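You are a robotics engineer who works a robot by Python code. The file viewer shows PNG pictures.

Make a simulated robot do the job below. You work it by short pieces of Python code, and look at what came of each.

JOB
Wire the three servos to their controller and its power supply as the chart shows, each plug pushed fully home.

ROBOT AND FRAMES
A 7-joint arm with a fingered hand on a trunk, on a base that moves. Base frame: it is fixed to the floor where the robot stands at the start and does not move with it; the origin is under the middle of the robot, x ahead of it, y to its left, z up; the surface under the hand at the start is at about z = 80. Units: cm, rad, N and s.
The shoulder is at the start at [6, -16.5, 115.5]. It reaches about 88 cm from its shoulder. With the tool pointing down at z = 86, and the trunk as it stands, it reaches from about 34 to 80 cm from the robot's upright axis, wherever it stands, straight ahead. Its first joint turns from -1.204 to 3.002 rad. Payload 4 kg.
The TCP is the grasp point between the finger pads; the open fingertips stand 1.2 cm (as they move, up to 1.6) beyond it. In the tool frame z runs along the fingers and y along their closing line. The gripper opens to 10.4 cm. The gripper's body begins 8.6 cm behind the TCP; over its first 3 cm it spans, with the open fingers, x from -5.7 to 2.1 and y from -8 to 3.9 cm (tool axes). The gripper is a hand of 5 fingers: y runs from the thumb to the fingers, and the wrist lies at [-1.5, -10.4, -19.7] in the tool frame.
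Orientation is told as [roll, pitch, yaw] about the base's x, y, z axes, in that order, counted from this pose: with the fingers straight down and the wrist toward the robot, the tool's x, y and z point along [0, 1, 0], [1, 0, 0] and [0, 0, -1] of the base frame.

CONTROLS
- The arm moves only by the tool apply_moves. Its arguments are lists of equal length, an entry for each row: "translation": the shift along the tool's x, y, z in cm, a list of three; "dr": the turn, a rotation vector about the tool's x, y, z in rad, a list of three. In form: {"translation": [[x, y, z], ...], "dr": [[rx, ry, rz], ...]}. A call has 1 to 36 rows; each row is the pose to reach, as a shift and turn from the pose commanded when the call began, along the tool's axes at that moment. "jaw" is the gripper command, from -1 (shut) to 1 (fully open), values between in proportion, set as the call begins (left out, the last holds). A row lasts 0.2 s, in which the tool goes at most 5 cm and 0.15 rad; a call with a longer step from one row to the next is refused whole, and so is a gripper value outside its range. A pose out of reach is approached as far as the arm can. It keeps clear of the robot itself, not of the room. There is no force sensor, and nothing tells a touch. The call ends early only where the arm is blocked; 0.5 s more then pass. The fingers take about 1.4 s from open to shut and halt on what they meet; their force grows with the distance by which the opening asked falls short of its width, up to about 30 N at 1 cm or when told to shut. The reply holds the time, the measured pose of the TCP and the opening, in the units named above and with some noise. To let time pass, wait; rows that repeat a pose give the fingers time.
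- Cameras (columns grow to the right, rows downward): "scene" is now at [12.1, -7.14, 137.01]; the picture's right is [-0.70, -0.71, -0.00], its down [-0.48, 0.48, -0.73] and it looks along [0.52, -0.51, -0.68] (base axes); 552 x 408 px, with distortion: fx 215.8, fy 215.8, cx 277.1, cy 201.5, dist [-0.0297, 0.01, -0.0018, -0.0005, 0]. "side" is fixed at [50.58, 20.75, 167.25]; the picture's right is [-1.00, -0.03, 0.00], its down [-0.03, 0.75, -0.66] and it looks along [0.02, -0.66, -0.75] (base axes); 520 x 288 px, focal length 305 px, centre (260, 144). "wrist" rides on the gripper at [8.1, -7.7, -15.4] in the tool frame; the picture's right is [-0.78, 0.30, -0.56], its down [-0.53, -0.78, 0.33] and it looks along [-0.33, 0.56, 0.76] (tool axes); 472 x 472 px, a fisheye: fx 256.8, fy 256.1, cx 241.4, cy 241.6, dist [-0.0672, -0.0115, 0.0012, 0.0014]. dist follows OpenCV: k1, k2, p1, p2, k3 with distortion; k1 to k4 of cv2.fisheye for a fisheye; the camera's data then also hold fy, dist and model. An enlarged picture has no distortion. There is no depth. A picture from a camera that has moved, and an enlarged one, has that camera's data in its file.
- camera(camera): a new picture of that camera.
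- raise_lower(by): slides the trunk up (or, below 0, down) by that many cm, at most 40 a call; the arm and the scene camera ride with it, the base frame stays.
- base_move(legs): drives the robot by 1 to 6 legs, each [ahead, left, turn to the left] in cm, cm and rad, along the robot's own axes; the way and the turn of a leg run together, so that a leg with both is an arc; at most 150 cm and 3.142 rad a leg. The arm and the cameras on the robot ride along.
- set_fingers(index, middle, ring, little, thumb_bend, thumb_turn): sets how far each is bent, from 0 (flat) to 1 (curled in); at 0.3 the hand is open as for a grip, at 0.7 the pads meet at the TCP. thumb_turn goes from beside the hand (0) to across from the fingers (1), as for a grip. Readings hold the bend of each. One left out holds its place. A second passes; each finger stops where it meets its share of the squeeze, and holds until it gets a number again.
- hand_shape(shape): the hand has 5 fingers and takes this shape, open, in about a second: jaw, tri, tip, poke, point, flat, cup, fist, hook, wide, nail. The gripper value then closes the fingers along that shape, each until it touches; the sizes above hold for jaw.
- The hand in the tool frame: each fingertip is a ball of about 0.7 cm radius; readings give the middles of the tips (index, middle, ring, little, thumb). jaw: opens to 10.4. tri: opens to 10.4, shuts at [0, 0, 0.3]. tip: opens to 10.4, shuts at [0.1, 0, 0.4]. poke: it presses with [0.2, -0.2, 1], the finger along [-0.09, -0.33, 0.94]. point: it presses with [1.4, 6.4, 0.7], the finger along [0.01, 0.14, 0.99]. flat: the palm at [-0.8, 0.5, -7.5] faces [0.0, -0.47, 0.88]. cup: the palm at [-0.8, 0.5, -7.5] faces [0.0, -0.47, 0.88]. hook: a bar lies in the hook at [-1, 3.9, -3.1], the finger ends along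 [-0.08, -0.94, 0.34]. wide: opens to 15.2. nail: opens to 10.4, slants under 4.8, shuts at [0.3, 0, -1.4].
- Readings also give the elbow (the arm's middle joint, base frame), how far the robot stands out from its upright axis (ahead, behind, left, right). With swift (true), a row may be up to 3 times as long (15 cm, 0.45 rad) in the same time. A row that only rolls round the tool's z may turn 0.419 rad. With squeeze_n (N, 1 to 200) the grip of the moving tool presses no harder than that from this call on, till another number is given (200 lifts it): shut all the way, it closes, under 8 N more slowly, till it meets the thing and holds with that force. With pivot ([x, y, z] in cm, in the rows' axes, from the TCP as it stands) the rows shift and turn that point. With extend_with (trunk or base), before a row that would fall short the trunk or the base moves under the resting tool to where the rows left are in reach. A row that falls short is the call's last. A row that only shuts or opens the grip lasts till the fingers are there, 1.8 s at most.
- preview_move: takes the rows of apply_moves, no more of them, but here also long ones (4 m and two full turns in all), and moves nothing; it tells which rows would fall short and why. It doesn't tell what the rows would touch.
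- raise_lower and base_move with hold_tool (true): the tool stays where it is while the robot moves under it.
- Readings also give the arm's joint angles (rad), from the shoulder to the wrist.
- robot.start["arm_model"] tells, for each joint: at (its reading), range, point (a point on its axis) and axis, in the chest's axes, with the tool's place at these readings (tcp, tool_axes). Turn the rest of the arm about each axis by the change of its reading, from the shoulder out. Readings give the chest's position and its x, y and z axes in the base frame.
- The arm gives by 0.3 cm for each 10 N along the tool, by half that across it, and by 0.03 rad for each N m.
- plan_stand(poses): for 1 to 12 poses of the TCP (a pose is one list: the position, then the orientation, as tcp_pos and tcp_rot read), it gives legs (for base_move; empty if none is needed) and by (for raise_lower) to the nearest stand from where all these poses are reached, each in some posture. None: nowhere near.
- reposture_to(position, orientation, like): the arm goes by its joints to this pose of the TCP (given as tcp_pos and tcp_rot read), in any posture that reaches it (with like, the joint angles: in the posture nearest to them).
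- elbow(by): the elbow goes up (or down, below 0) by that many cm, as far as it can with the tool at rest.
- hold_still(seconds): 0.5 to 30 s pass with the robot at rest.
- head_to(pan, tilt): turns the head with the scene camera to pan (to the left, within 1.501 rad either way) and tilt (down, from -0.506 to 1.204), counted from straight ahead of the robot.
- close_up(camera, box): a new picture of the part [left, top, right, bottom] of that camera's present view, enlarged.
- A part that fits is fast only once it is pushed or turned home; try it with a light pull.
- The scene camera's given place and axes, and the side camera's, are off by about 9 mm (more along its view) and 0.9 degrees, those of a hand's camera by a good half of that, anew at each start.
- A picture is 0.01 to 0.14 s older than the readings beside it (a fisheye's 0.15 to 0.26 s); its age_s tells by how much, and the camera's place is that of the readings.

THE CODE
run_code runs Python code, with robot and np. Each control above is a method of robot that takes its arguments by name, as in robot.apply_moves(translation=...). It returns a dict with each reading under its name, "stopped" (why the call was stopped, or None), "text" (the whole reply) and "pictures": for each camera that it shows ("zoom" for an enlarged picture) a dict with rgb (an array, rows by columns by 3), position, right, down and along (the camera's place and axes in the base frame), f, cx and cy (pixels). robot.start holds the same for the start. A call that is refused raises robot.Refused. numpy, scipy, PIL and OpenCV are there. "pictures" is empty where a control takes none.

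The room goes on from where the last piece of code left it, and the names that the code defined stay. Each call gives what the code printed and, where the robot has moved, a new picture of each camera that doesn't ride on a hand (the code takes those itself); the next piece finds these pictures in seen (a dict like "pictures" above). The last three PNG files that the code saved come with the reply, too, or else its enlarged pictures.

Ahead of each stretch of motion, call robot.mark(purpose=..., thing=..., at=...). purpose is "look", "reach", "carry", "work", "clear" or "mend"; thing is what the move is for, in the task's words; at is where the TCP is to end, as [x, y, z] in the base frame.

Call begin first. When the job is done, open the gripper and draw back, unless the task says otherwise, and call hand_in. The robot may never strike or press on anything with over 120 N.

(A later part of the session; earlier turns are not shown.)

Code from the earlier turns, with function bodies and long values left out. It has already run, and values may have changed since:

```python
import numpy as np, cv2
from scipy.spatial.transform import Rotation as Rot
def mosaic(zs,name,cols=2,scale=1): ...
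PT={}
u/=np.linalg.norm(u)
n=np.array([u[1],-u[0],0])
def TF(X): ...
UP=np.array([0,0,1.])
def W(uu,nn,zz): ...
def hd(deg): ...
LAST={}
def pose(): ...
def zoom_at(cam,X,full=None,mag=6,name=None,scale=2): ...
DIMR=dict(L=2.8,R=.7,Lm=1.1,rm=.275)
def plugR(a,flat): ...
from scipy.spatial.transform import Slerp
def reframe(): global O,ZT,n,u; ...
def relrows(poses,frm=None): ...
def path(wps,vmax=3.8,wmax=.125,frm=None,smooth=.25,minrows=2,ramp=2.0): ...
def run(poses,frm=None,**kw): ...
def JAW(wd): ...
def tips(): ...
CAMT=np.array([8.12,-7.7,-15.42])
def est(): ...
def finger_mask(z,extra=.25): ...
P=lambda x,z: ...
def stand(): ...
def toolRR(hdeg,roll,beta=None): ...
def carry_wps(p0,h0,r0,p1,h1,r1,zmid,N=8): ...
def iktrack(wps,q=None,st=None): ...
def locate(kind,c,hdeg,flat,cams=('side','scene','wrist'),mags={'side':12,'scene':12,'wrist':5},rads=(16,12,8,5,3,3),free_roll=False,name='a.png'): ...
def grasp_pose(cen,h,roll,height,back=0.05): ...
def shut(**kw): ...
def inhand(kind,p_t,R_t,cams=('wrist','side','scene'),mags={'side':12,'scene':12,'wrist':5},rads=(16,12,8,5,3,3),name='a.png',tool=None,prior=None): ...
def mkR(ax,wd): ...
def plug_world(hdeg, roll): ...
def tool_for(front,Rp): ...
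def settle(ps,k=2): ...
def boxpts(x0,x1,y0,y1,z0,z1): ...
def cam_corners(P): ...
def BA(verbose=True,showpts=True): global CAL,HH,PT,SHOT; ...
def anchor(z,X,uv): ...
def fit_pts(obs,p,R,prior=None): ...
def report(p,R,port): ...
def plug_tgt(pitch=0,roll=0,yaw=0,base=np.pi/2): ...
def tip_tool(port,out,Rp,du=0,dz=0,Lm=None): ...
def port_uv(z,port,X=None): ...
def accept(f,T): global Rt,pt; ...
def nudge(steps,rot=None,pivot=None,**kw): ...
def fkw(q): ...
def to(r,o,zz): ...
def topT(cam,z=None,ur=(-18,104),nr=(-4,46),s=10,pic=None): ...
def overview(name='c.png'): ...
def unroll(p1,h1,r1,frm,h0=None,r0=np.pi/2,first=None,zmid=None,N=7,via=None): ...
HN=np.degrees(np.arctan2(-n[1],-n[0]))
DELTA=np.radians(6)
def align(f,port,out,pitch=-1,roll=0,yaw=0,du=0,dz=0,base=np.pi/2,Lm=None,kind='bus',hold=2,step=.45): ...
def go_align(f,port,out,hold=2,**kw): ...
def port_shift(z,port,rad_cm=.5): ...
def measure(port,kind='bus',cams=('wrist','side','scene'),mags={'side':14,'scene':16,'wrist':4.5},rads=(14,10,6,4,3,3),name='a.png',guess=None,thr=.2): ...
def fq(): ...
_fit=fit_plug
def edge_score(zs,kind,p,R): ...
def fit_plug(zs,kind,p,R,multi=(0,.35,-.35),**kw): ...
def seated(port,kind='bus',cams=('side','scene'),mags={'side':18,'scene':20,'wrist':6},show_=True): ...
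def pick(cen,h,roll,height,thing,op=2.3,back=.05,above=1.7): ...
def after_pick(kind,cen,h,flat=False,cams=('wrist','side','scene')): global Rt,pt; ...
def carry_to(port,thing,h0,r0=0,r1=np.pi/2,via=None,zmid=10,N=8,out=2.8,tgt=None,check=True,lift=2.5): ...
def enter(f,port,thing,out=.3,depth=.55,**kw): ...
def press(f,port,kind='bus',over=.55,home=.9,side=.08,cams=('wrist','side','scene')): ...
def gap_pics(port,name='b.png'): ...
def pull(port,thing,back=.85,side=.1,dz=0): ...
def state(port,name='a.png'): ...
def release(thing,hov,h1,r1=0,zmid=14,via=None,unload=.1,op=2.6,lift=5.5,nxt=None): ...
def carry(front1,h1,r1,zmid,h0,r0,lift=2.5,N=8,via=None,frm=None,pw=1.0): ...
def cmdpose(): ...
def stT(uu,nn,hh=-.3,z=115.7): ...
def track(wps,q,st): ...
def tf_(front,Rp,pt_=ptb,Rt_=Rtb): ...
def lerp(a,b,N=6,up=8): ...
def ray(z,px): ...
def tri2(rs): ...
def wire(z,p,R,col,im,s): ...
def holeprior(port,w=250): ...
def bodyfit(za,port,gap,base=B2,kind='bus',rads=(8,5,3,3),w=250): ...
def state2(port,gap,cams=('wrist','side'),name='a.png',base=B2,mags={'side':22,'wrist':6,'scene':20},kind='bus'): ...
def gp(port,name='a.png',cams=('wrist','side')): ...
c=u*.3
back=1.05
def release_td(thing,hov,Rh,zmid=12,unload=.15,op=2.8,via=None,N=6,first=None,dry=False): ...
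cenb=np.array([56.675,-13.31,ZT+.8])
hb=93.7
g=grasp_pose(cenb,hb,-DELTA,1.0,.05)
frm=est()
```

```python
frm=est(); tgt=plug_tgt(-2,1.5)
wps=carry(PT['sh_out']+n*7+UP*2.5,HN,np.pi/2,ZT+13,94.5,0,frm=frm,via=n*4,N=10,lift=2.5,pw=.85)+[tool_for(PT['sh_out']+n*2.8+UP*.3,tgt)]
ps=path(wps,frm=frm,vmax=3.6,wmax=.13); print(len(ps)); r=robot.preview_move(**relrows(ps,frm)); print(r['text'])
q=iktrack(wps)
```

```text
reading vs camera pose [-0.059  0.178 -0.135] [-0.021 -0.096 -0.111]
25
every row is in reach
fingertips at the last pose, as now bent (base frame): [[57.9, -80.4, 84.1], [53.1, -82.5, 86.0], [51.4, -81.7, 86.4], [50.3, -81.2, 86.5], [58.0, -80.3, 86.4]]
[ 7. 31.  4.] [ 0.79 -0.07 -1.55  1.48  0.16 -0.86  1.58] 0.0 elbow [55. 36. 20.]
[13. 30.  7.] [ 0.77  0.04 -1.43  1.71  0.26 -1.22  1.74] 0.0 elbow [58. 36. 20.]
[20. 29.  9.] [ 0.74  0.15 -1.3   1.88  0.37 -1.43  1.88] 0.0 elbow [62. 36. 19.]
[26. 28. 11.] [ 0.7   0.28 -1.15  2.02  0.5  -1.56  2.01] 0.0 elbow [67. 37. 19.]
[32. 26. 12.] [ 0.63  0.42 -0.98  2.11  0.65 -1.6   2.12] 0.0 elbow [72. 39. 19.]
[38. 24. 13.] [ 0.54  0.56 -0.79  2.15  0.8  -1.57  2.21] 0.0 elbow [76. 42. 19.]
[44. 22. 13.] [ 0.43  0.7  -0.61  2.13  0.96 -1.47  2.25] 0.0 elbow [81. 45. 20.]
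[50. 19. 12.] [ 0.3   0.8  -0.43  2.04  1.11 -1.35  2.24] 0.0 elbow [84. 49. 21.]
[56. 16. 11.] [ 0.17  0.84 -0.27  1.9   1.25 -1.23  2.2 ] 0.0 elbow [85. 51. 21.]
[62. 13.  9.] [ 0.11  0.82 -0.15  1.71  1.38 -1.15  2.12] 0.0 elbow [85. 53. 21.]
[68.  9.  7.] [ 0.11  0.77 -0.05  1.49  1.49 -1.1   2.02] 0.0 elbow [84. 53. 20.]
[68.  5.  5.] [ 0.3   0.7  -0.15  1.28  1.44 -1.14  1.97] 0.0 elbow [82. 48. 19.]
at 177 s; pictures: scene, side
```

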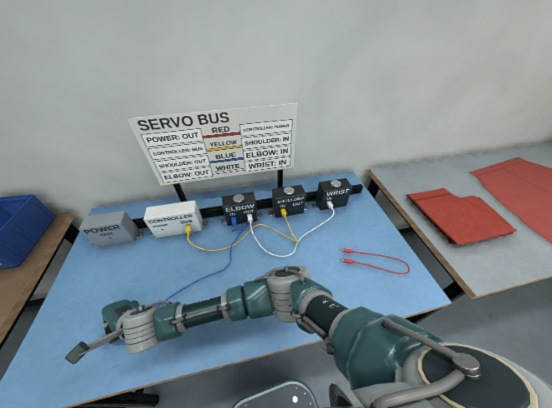

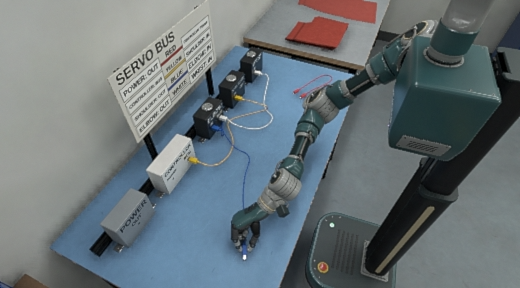

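```python
robot.mark(purpose='carry',thing='blue plug to SHOULDER OUT',at=[float(v) for v in wps[-1][0]])
run(settle(ps),frm=frm); print(LAST['fingertips'],'elbow',TF(LAST['elbow']))
f,za,T=measure('sh_out')
overview()
```

```text
err [-0.062 -0.071  0.164] [-0.435 -0.169 -0.183]
t 183.3 tcp [ 57.46 -80.62  84.87] TF [68.325  4.783  4.878] rpy [0.209, 1.451, -2.322] w 0.85 q [0.297, 0.705, -0.161, 1.314, 1.421, -1.129, 2.0]
[[0.1, 0.98, 0.38], [-0.95, -0.17, -5.83], [-2.46, -0.46, -6.51], [-3.76, -0.44, -6.94], [0.11, -1.32, 0.32]] elbow [82.152 48.655 19.138]
   wrist shift cm [ 0.044 -0.107] 0.91
   side shift cm [-0.02  -0.028] 0.69
   scene shift cm [0.084 0.012] 0.94
tip vs port: right -0.04 out 1.54 up 0.46 | yaw(left+) -1.5 pitch(up+) -1.1 roll(right side up+) 3.5
  rms 0.57 153 moved in hand [-0.078 -0.016  0.094]
a.png tile 552 472
c.png tile 1220 500
at 183 s; pictures: scene, side, a.png, c.png
```

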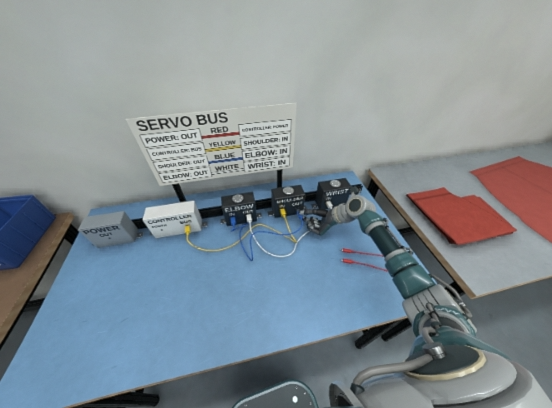

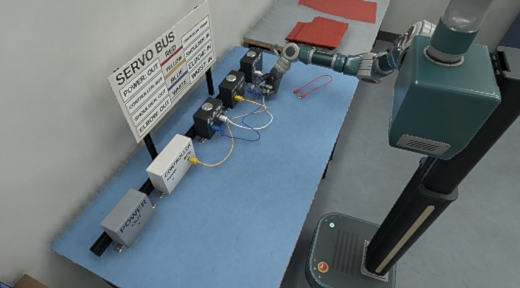

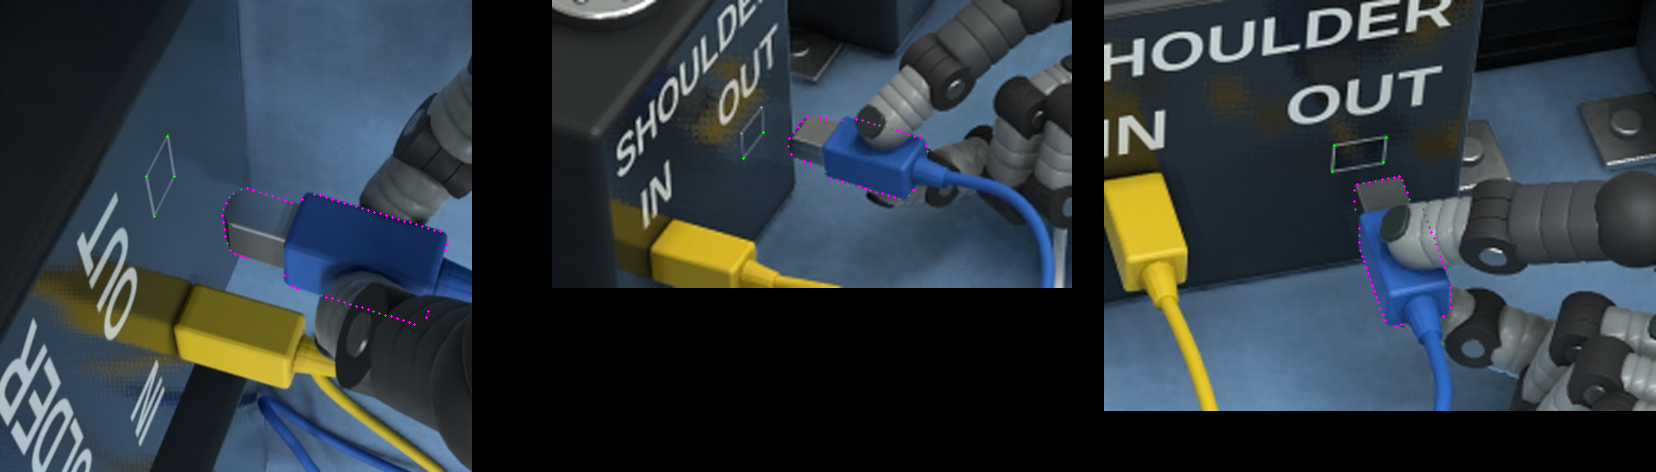

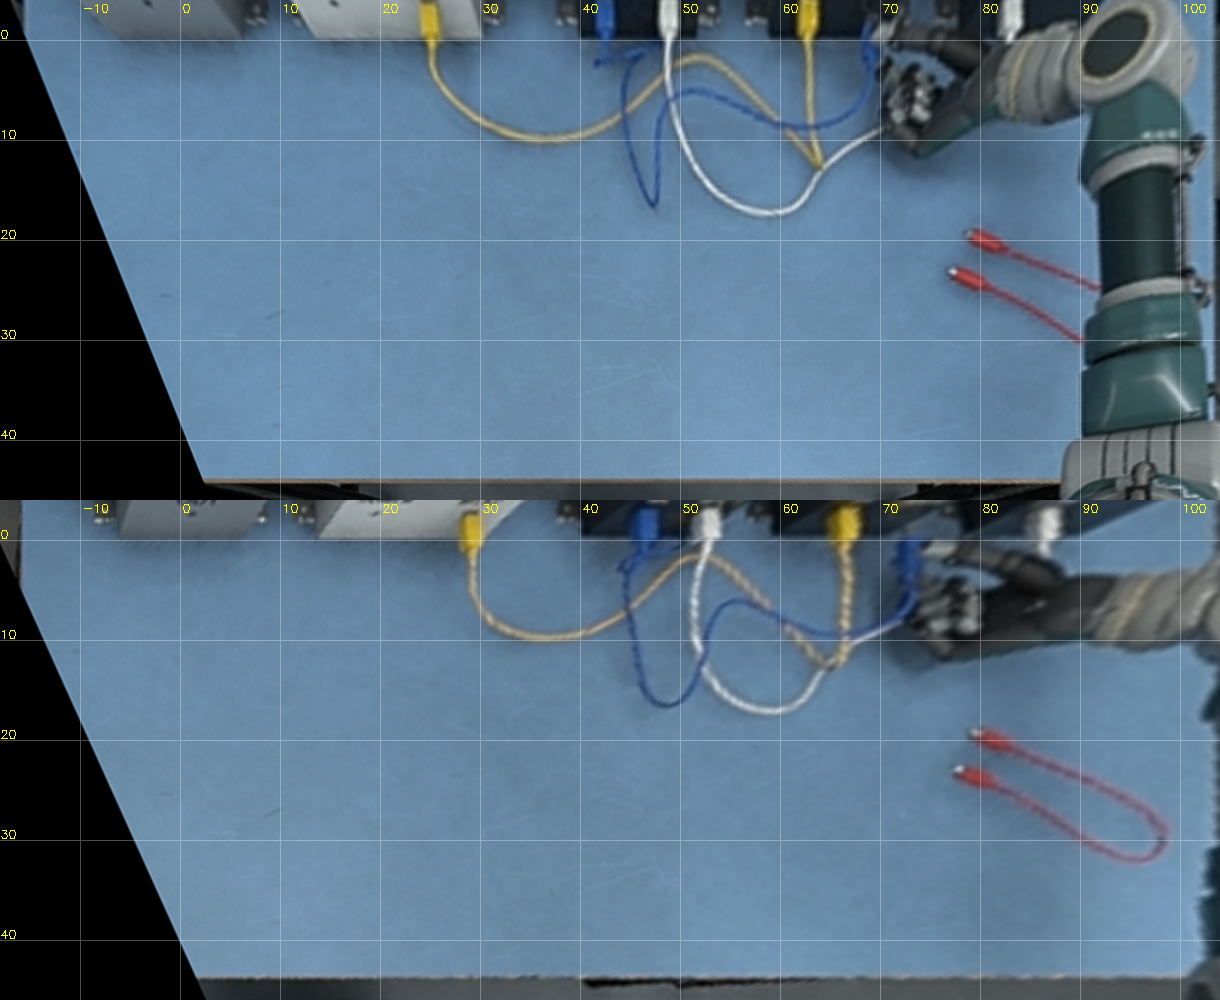

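```python
accept(f,T)
enter(f,'sh_out','blue plug into SHOULDER OUT',out=.3,depth=.62,pitch=-1,roll=1.5)
f=state('sh_out')
```

```text
correction [ 0.04 -0.46] [ 1.832 -0.862  1.486]
err [0.012 0.256 0.07 ] [0.132 0.419 0.524]
t 185.4 tcp [ 59.44 -81.3   84.45] TF [68.205  2.693  4.458] rpy [0.016, 1.48, -2.479] w 0.62 q [0.407, 0.661, -0.183, 1.15, 1.456, -1.18, 1.894]
tcp n 2.69 / 2.78 chest n 66.92 scene n 52.83 tips [[0.07, 1.02, 0.42], [-0.03, -1.3, 0.27]]
   wrist shift cm [ 0.09  -0.153] 0.26
   side shift cm [-0.016 -0.029] 0.34
   scene shift cm [0.091 0.016] 0.53
tip vs port: right 0.04 out -0.64 up 0.02 | yaw(left+) -2.7 pitch(up+) -0.8 roll(right side up+) 1.0
  rms 0.68 137 moved in hand [0.157 0.068 0.033]
a.png tile 552 472
at 185 s; pictures: scene, side, a.png
```

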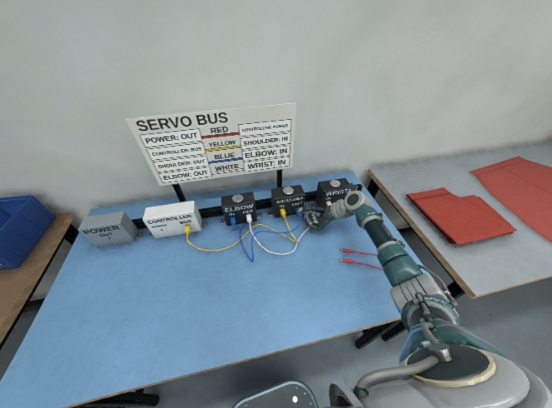

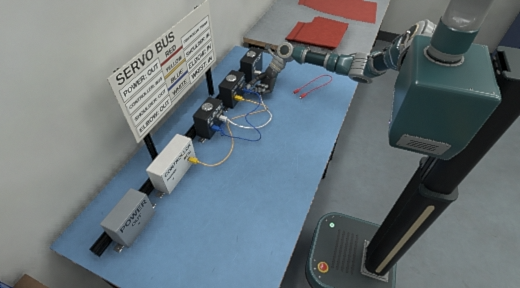

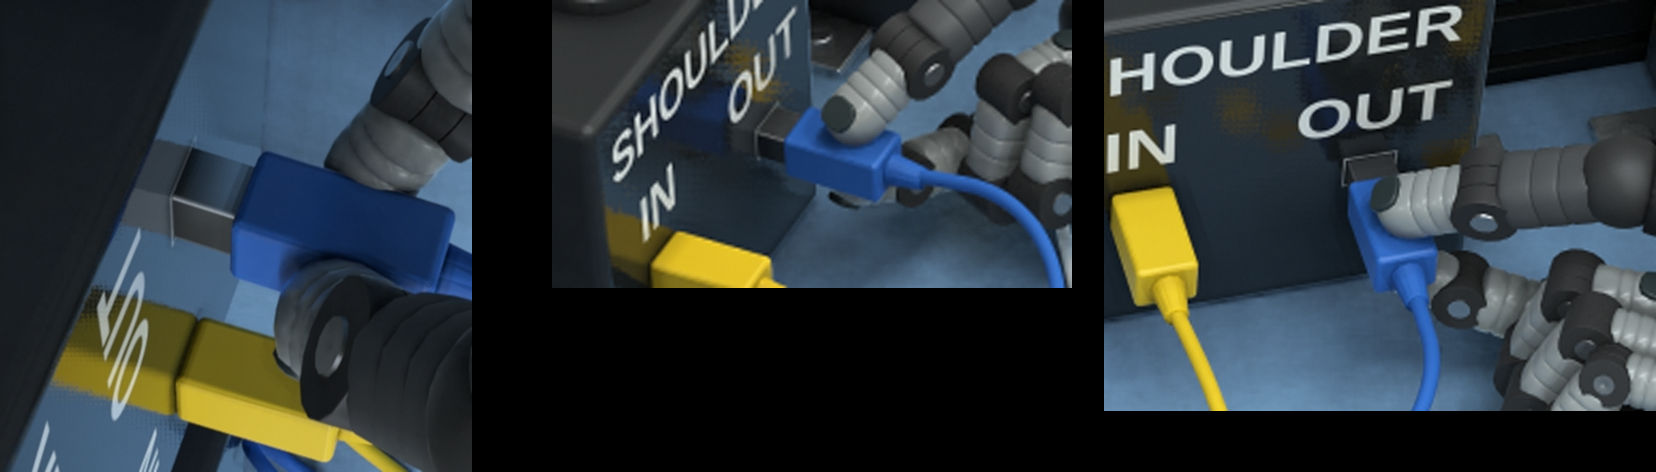

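```python
p,R=pose(); print('cam',TF(p+R@CAMT))
c=u*.1+UP*.3
nudge([u*.1,u*.1,u*.1+UP*.1-n*.2,c-n*.42,c-n*.6,c-n*.6,c-n*.6],jaw=-1,squeeze_n=200); print(fq())
f=state('sh_out')
```

```text
cam [84.948  3.204 13.536]
err [-0.267 -0.12  -0.09 ] [ 0.097  0.286 -0.011]
t 186.9 tcp [ 59.69 -81.74  84.66] TF [68.517  2.295  4.668] rpy [-0.031, 1.477, -2.526] w 0.33 q [0.428, 0.66, -0.188, 1.129, 1.45, -1.192, 1.894]
tcp n 2.29 / 2.40 chest n 66.91 scene n 52.86 tips [[0.09, 1.13, 0.44], [-0.05, -0.98, 0.16]]
   wrist shift cm [ 0.187 -0.134] 0.24
   side shift cm [-0.016 -0.03 ] 0.36
   scene shift cm [0.083 0.021] 0.49
tip vs port: right 0.06 out -0.81 up -0.01 | yaw(left+) -0.3 pitch(up+) -0.2 roll(right side up+) 1.1
  rms 0.7 150 moved in hand [-0.061  0.217  0.001]
a.png tile 552 472
at 187 s; pictures: scene, side, a.png
```

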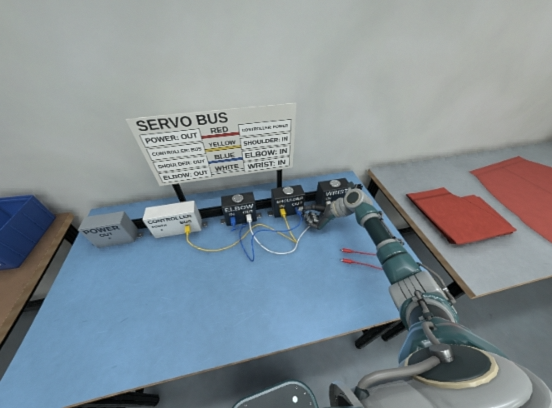

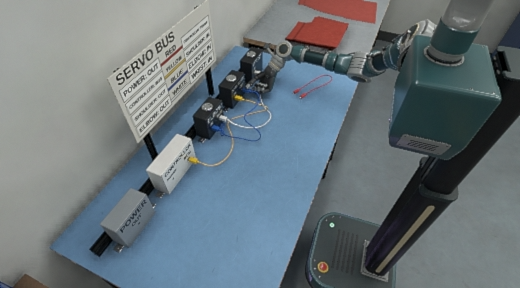

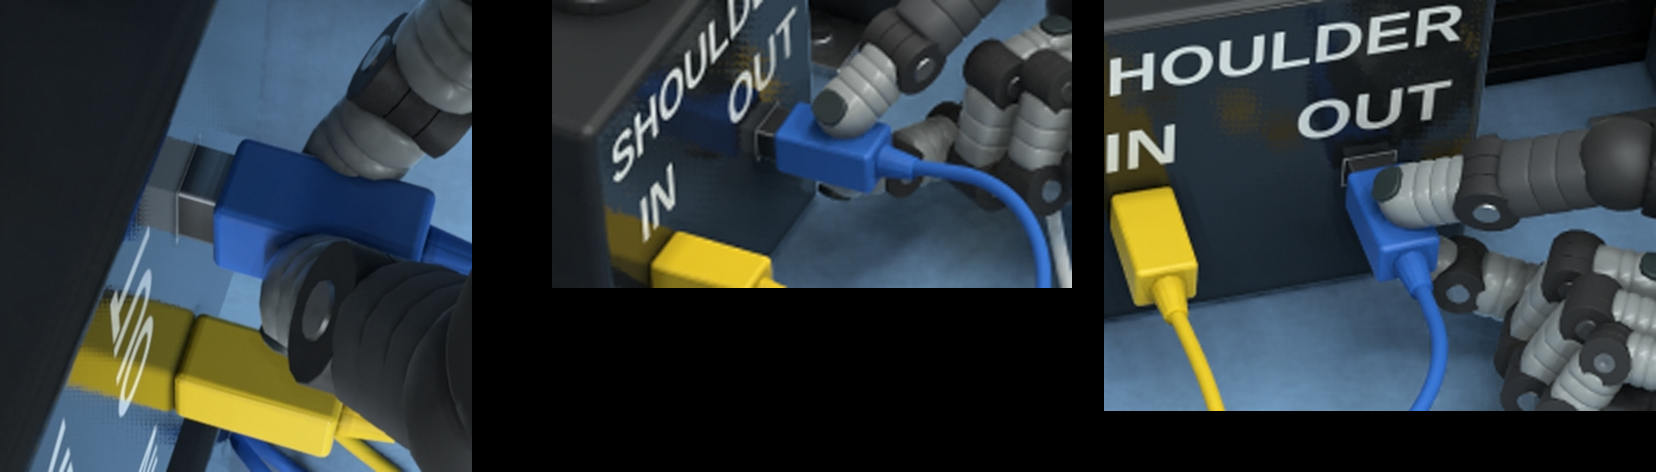

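```python
c=-u*.1+UP*.17
nudge([c*.4-n*.2,c*.8-n*.4,c-n*.58,c-n*.58,c-n*.58]); print(fq())
f=state('sh_out')
```

```text
err [-0.205 -0.003  0.02 ] [-0.066 -0.118 -0.223]
t 188.1 tcp [ 60.06 -81.87  84.85] TF [68.497  1.903  4.858] rpy [-0.008, 1.478, -2.507] w 0.33 q [0.445, 0.653, -0.192, 1.108, 1.449, -1.192, 1.885]
tcp n 1.90 / 1.89 chest n 66.93 scene n 52.89 tips [[0.05, 1.28, 0.49], [-0.1, -0.95, 0.22]]
   wrist shift cm [ 0.003 -0.111] 0.22
   side shift cm [-0.012 -0.026] 0.25
   scene shift cm [0.086 0.009] 0.2
tip vs port: right -0.03 out -1.04 up -0.02 | yaw(left+) 1.9 pitch(up+) 1.2 roll(right side up+) -0.7
  rms 0.77 120 moved in hand [-0.304  0.459 -0.005]
a.png tile 552 472
at 188 s; pictures: scene, side, a.png
```

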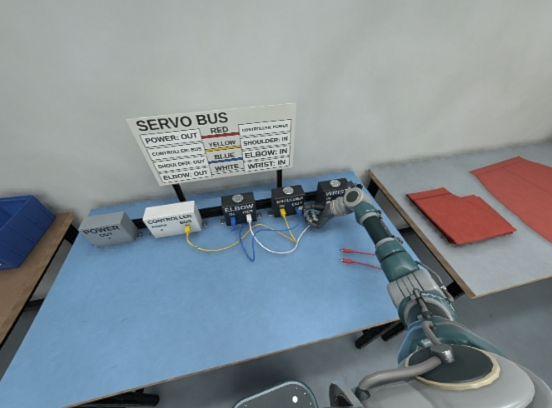

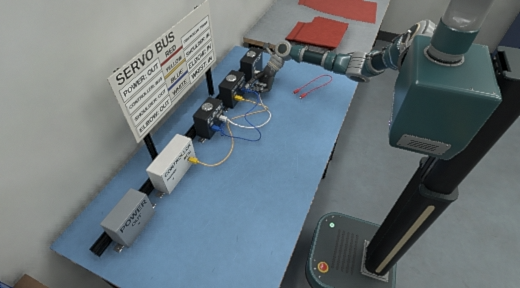

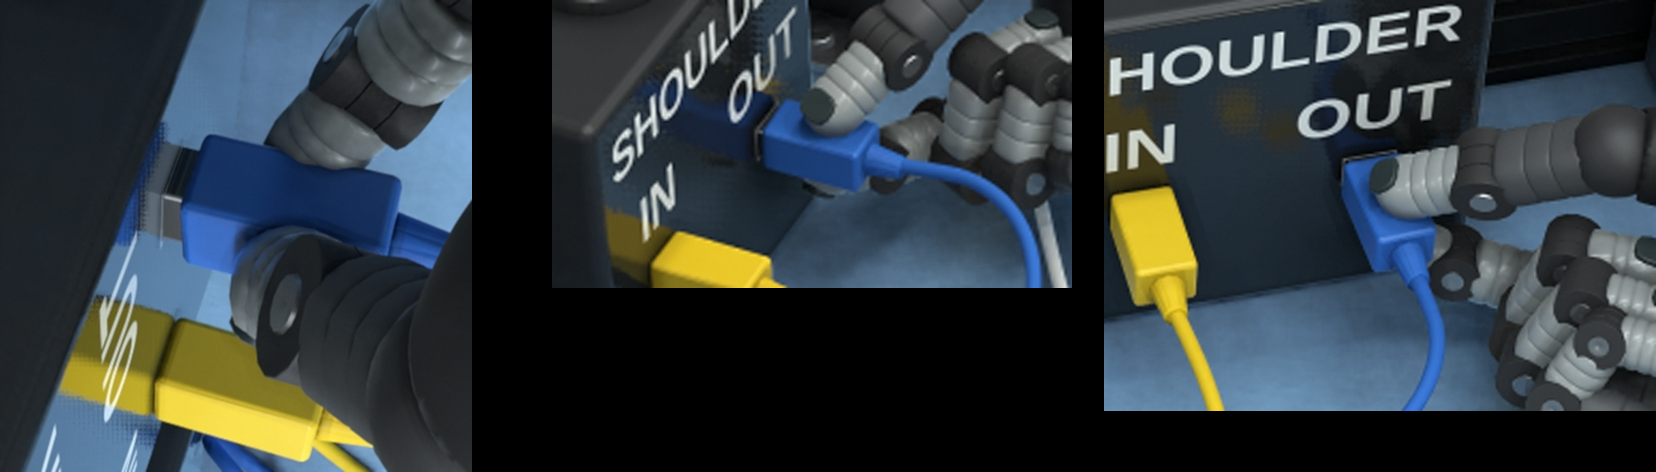

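```python
c=-u*.15+UP*.12
nudge([c*.7-n*.12,c-n*.32,c-n*.5,c-n*.5,c-n*.5]); print(fq())
zs=gap_pics('sh_out','a.png')
```

```text
err [-0.18  -0.009 -0.15 ] [0.037 0.168 0.28 ]
t 189.1 tcp [ 60.4  -81.93  84.82] TF [68.424  1.566  4.828] rpy [-0.032, 1.476, -2.526] w 0.3 q [0.464, 0.646, -0.199, 1.086, 1.443, -1.197, 1.88]
tcp n 1.57 / 1.69 chest n 67.23 scene n 53.09 tips [[-0.02, 1.34, 0.53], [-0.18, -0.8, 0.09]]
a.png tile 552 472
at 189 s; pictures: scene, side, a.png
```

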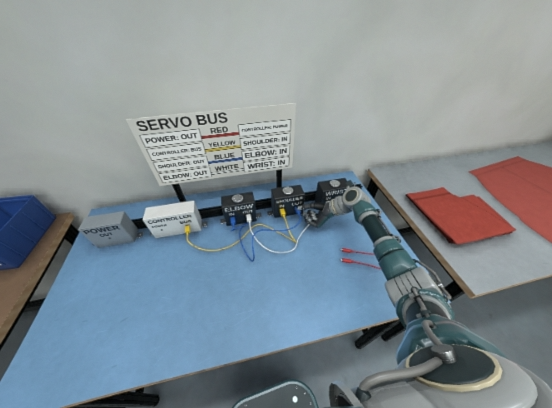

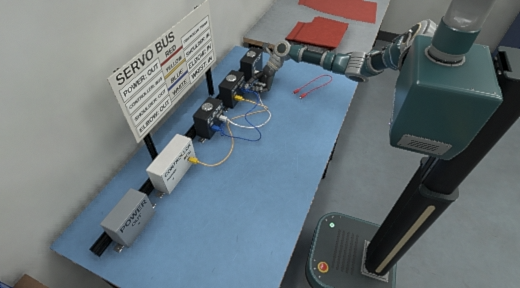

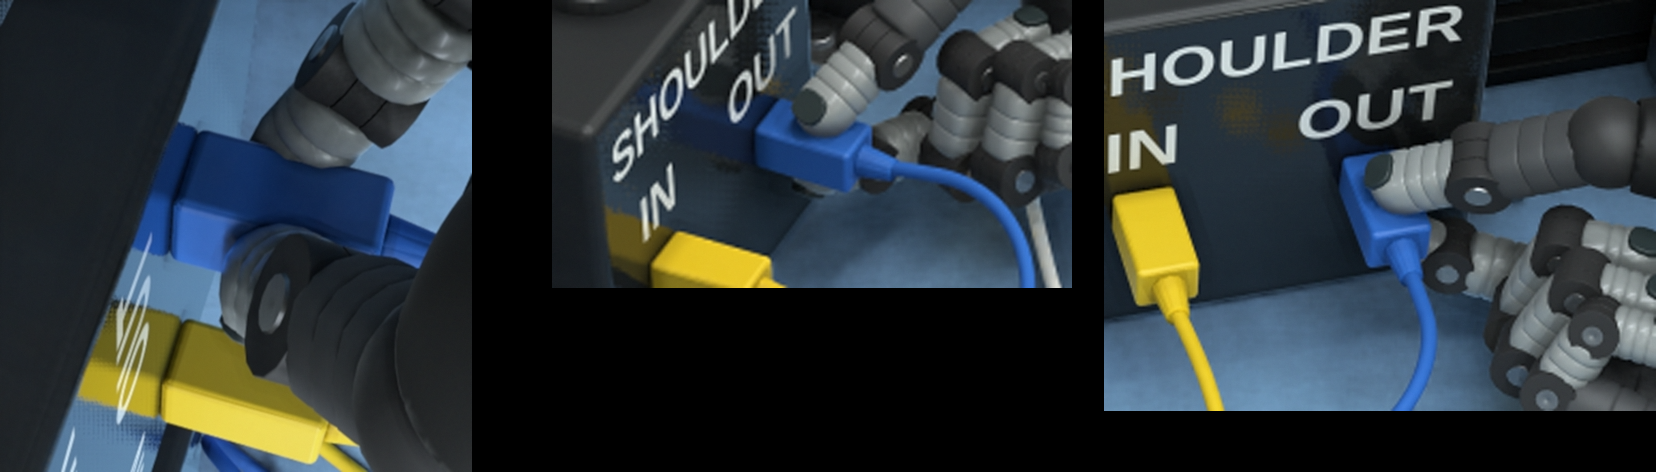

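```python
pull('sh_out','blue plug in SHOULDER OUT',back=.95,side=.15,dz=-.35)
X=W(80,21.5,.7)
zs=[zoom_at('side',X,mag=16),zoom_at('scene',X,mag=16),zoom_at('scene',PT['con_pow'],mag=22)]; mosaic(zs,'a.png',3,1.1)
```

```text
err [ 0.756 -0.041  0.27 ] [-0.199 -0.59  -0.263]
t 190.2 tcp [ 60.22 -81.75  84.74] TF [68.326  1.801  4.748] rpy [0.067, 1.482, -2.432] w 0.3 q [0.433, 0.653, -0.187, 1.124, 1.449, -1.182, 1.887]
tcp n 1.80 / 1.75 chest n 66.70 scene n 52.69 tips [[0.14, 1.15, 0.47], [0.02, -0.79, 0.21]]
b.png tile 552 472
a.png tile 552 411
at 190 s; pictures: scene, side, b.png, a.png
```

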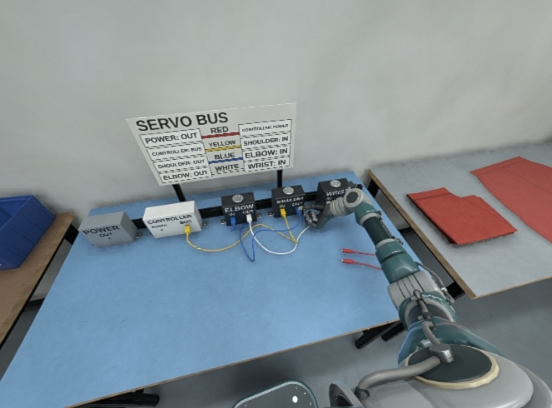

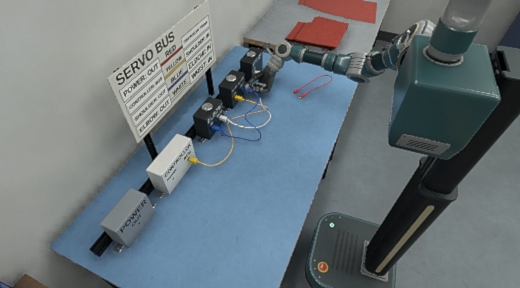

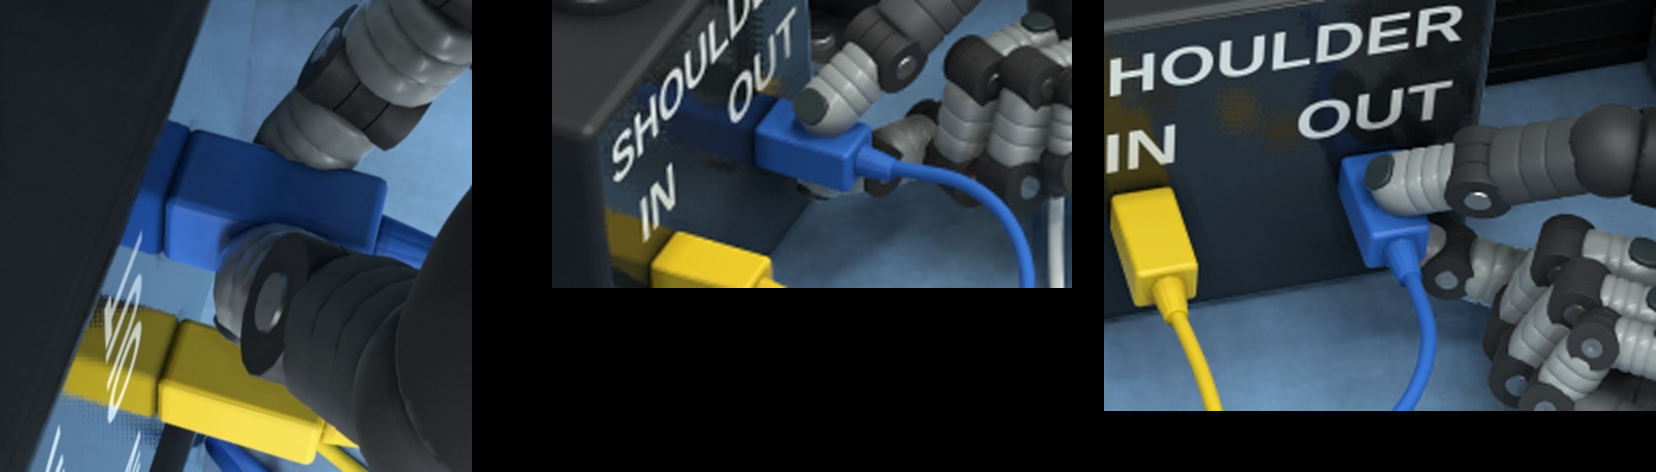

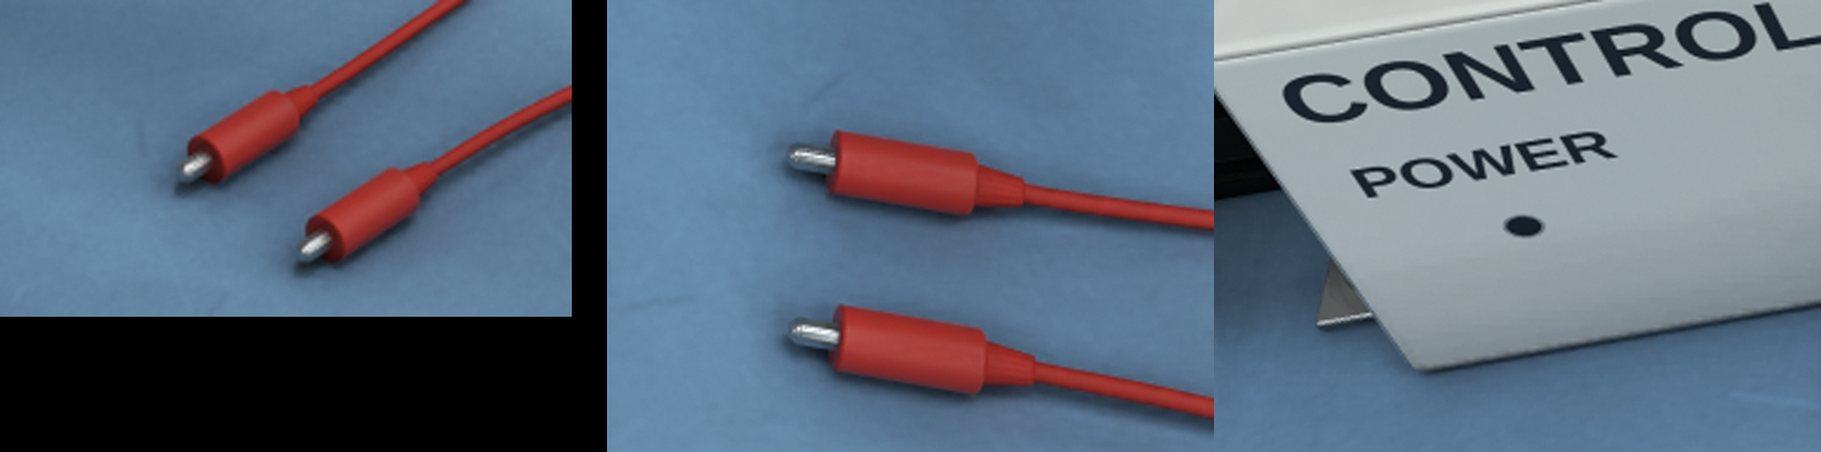

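```python
def report_r(p,R,port):
    a_=R[:,0]; tip=p+a_*DIMR['Lm']; d_=tip-PT[port]
    print('tip vs port: right %.2f out %.2f up %.2f | yaw(left+) %.1f pitch(up+) %.1f'%(d_@u,d_@n,d_[2],np.degrees(np.arctan2(-a_@u,-a_@n)),np.degrees(np.arcsin(a_[2]))))
cA,hA,fA=locate('red',W(80.6,19.8,.7),47,True,cams=('side','scene'),mags={'side':24,'scene':24},rads=(16,12,8,5,3,3),name='b.png')
cB,hB,fB=locate('red',W(79,23.7,.7),47,True,cams=('side','scene'),mags={'side':24,'scene':24},rads=(16,12,8,5,3,3))
```

```text
centre [ 38.519 -85.939  80.649] TF [80.422 20.299  0.657] heading 45.3 pitch 0.2 roll 0.0 rms 1.16 153
b.png tile 552 411
centre [ 35.684 -83.012  80.654] TF [78.787 24.031  0.662] heading 45.4 pitch 0.2 roll -0.0 rms 1.15 164
a.png tile 552 411
at 190 s; pictures: b.png, a.png
```

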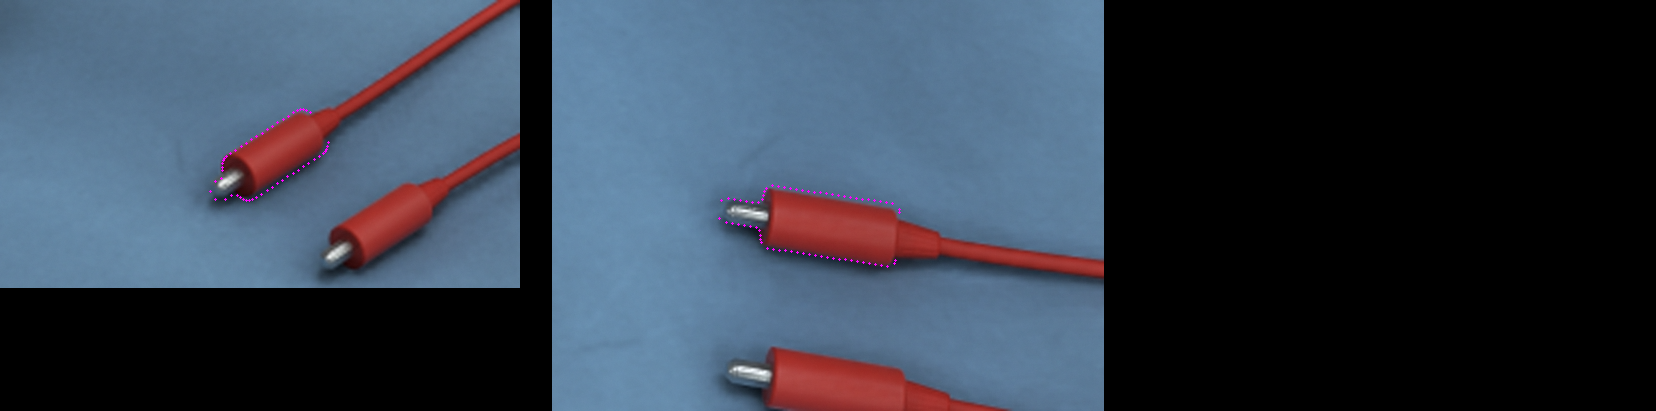

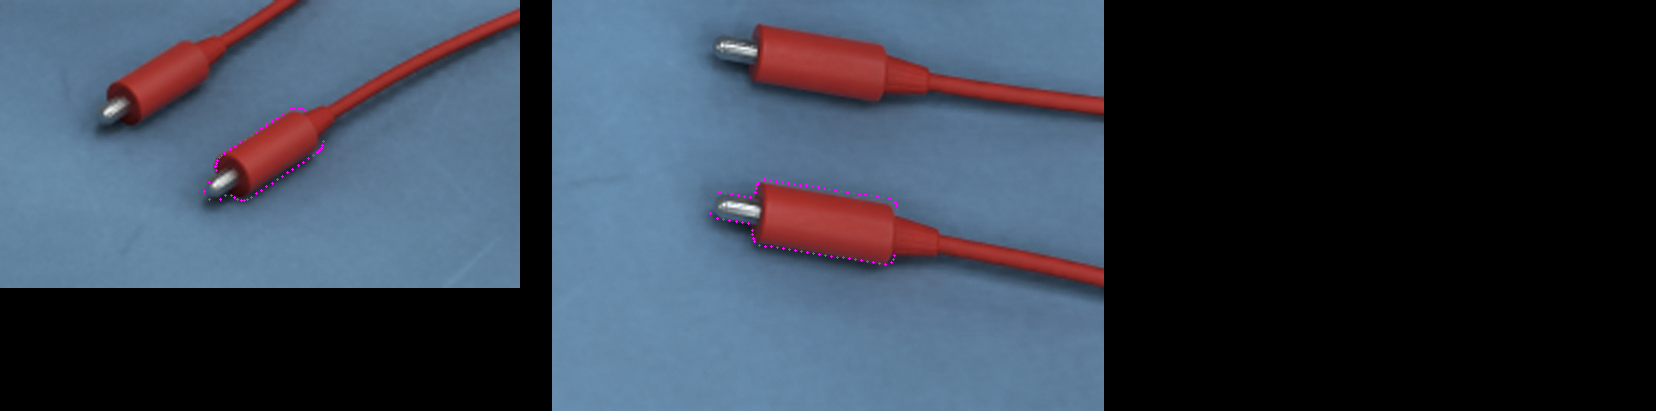

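```python
for c_,f_ in ((cA,fA),(cB,fB)):
    zs=[zoom_at(cm,c_,mag=28) for cm in ('side','scene')]
    ff=_fit(zs,'red',f_['p'],f_['R'],prior=lambda pp,RR:[RR[2,0]*100,RR[2,1]*100],free=('L','R','Lm','rm'),rads=(8,6,4,3,3)); print(ff['d'],TF(ff['p']),ff['rms'],np.degrees(np.arctan2(ff['R'][1,0],ff['R'][0,0])))
```

```text
{'L': np.float64(2.743527331733733), 'R': np.float64(0.6352634740777177), 'Lm': np.float64(0.8424609249702569), 'rm': np.float64(0.09620623194852891)} [79.003 19.867  0.863] 0.8294438933331768 43.837504291371054
{'L': np.float64(2.159270141005922), 'R': np.float64(0.628289898817002), 'Lm': np.float64(0.8998956082375513), 'rm': np.float64(0.11729266668027037)} [77.134 23.838  1.39 ] 0.46737010353351016 43.87595892138419
at 190 s; pictures: 1146_zoom.png, 1148_zoom.png, 1150_zoom.png
```

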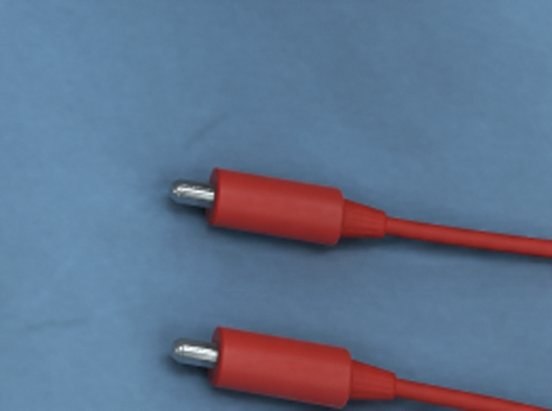

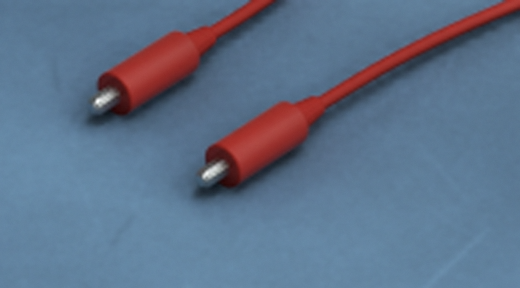

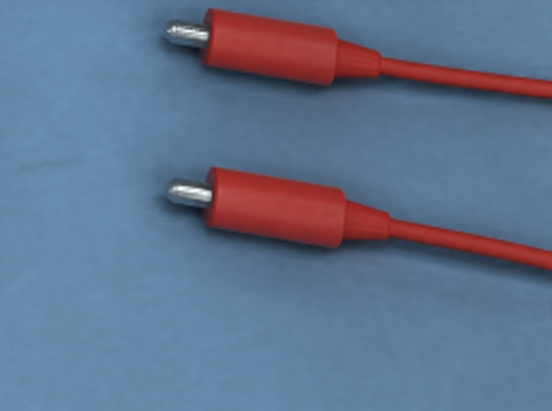

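```python
DIMR.update(R=.64,L=2.75,Lm=1.15,rm=.26)
cB[2]=ZT+.64; hB=44.8
g=grasp_pose(cB,hB,0,.72,.1)
p,R=pose()
wps=unroll(g[0]+UP*3.2,hB,0,(p,R),first=[n*.8+u*1.7,n*1.8+u*2.9+UP*1.3,n*3+u*3+UP*5.5],zmid=ZT+11)
q=iktrack(wps+[g])
```

```text
[70.  3.  5.] [ 0.41  0.68 -0.16  1.1   1.48 -1.2   1.85] 0.0 elbow [81. 45. 20.]
[71.  4.  6.] [ 0.37  0.72 -0.13  1.16  1.5  -1.22  1.87] 0.0 elbow [83. 46. 20.]
[71.  5. 10.] [ 0.32  0.78 -0.1   1.31  1.52 -1.25  1.98] 0.0 elbow [84. 48. 21.]
[72.  8. 11.] [ 0.33  0.88 -0.15  1.4   1.46 -1.34  1.9 ] 0.0 elbow [87. 48. 24.]
[74. 10. 11.] [ 0.3   0.97 -0.18  1.51  1.39 -1.37  1.79] 0.0 elbow [89. 49. 26.]
[75. 13. 11.] [ 0.21  1.06 -0.17  1.64  1.32 -1.32  1.67] 0.0 elbow [90. 51. 28.]
[76. 16. 10.] [ 0.02  1.16 -0.09  1.78  1.24 -1.19  1.55] 0.0 elbow [92. 54. 30.]
[77. 19.  9.] [-0.29  1.16  0.11  1.91  1.1  -1.02  1.39] 0.0 elbow [93. 59. 31.]
[78. 21.  7.] [-0.57  1.06  0.3   1.98  0.96 -0.82  1.15] 0.0 elbow [92. 64. 29.]
[79. 24.  4.] [-0.8   1.    0.37  1.96  0.95 -0.46  0.86] 0.001 elbow [91. 68. 30.]
[79. 24.  1.] [-0.72  0.98  0.25  1.89  0.93 -0.41  0.83] 0.0 elbow [91. 68. 29.]
at 190 s; pictures: none, as the robot has not moved
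```

```python
release('blue plug; on to the red plug',g[0]+UP*3.2,hB,0,zmid=11,unload=.15,op=2.4)
print('elbow',TF(LAST['elbow']))
cB2,hB2,fB=locate('red',cB,hB,True,cams=('side','wrist'),mags={'side':20,'wrist':5},rads=(16,12,8,5,3,3))
z=finger_mask(zoom_at('wrist',cB2+hd(hB)*.5,mag=6)); zs=[z,zoom_at('side',cB2,mag=24)]
ff=_fit(zs,'red',fB['p'],fB['R'],prior=lambda pp,RR:[RR[2,0]*200,RR[2,1]*100,(pp[2]-ZT-.64)*100],free=('L','R','Lm','rm'),rads=(6,4,3,3)); print(ff['d'],TF(ff['p']),ff['rms'])
mosaic([z,zoom_at('side',PT['sh_out']-u*3+n*2,mag=12),zoom_at('scene',PT['sh_out']-u*3+n*2,mag=12)],'b.png',3)
```

```text
21 every row is in reach
fingertips at the last pose, as now bent (base frame): [[36.5, -83.8, 83.8], [32.6, -85.7, 88.7], [31.2, -86.9, 88.4], [30.1, -87.6, 88.2], [35.0, -82.5, 84.0]]
err [0.019 0.19  0.037] [ 0.303 -0.224 -0.007]
t 195.3 tcp [ 35.51 -83.07  84.23] TF [78.906 24.17   4.238] rpy [0.565, 0.001, -0.789] w 2.55 q [-0.82, 1.054, 0.349, 1.974, 0.897, -0.429, 0.962]
elbow [92.175 67.892 31.548]
centre [ 35.609 -82.745  80.837] TF [78.568 24.201  0.844] heading 44.3 pitch -0.2 roll 0.0 rms 1.02 118
a.png tile 520 472
{'L': np.float64(2.7448227245876313), 'R': np.float64(0.5345081616270893), 'Lm': np.float64(0.8136546575916289), 'rm': np.float64(0.11749771668709076)} [77.336 23.467  0.652] 0.6610159756296361
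b.png tile 552 472
at 195 s; pictures: scene, side, a.png, b.png
```

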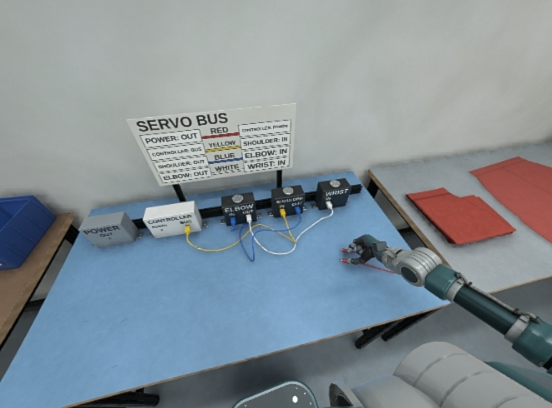

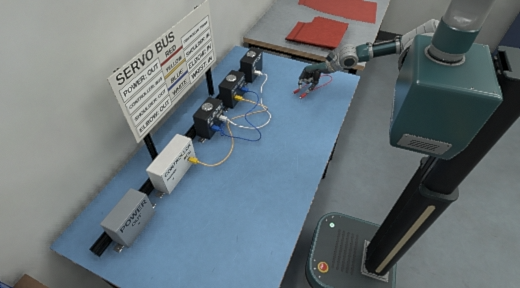

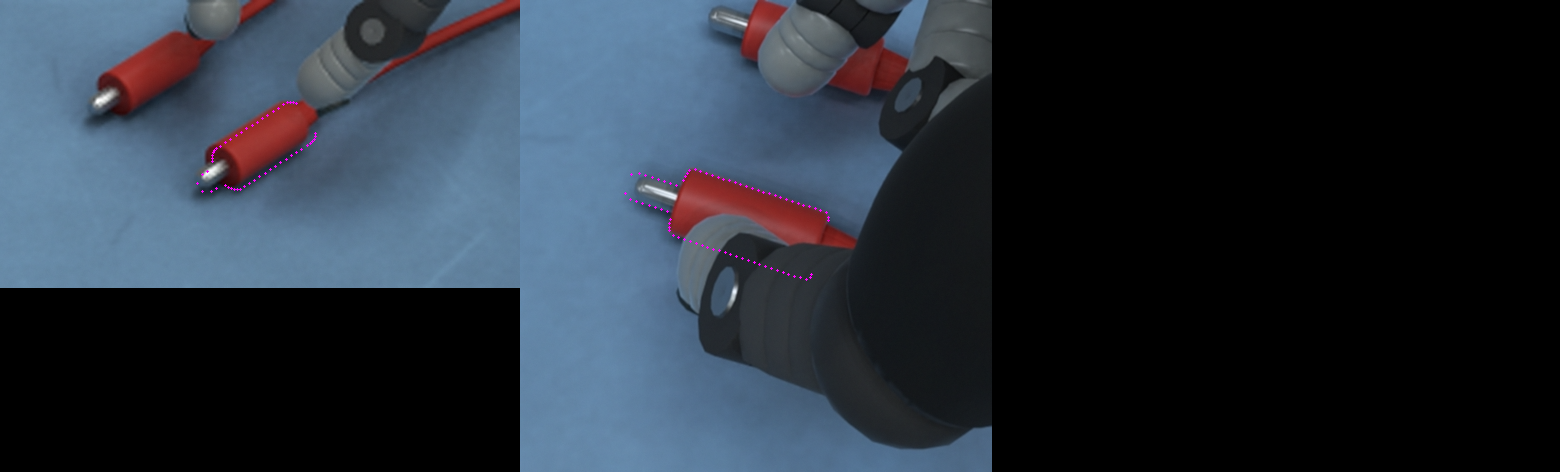

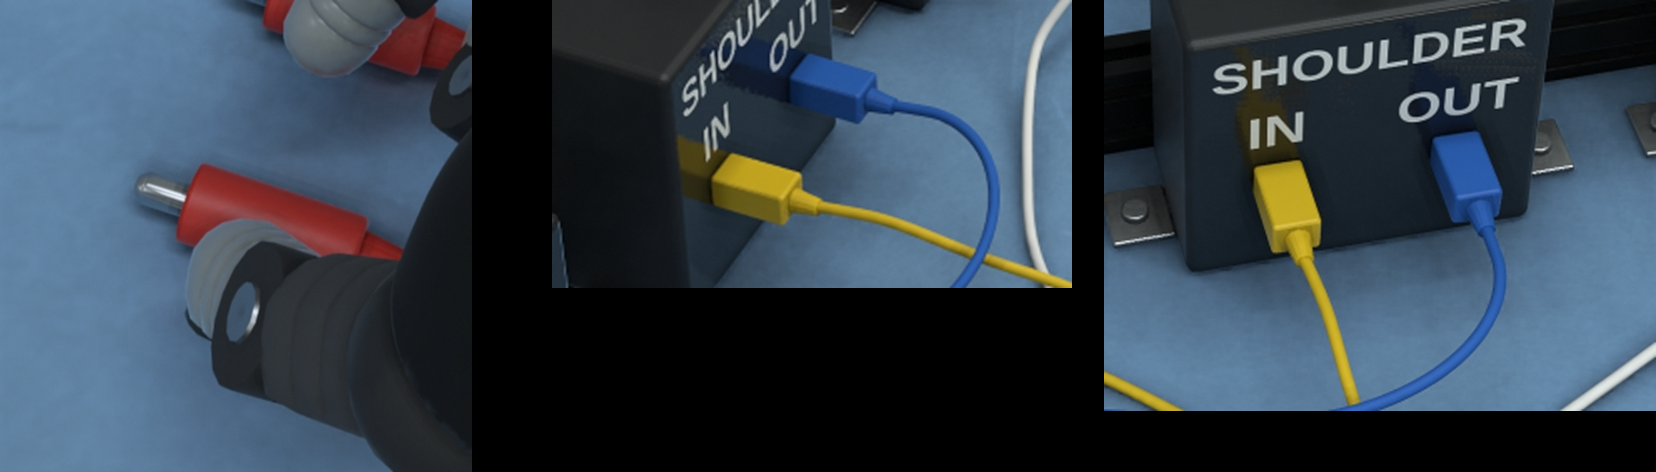

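```python
def redify(z):
    z=dict(z); a=z['rgb'].astype(float); r=(a[...,0]-(a[...,1]+a[...,2])/2)/(a.sum(2)/3+15); g=np.clip((r+.15)/1.0,0,1)*255
    z['rgb0']=z['rgb']; z['rgb']=np.repeat(g[...,None],3,2).astype(np.uint8); return z
zs=[redify(finger_mask(zoom_at(cm,cB2,mag=m))) for cm,m in (('wrist',6),('side',24),('scene',24))]
mosaic(zs,'b.png',3)
```

```text
b.png tile 552 472
at 195 s; pictures: b.png
```

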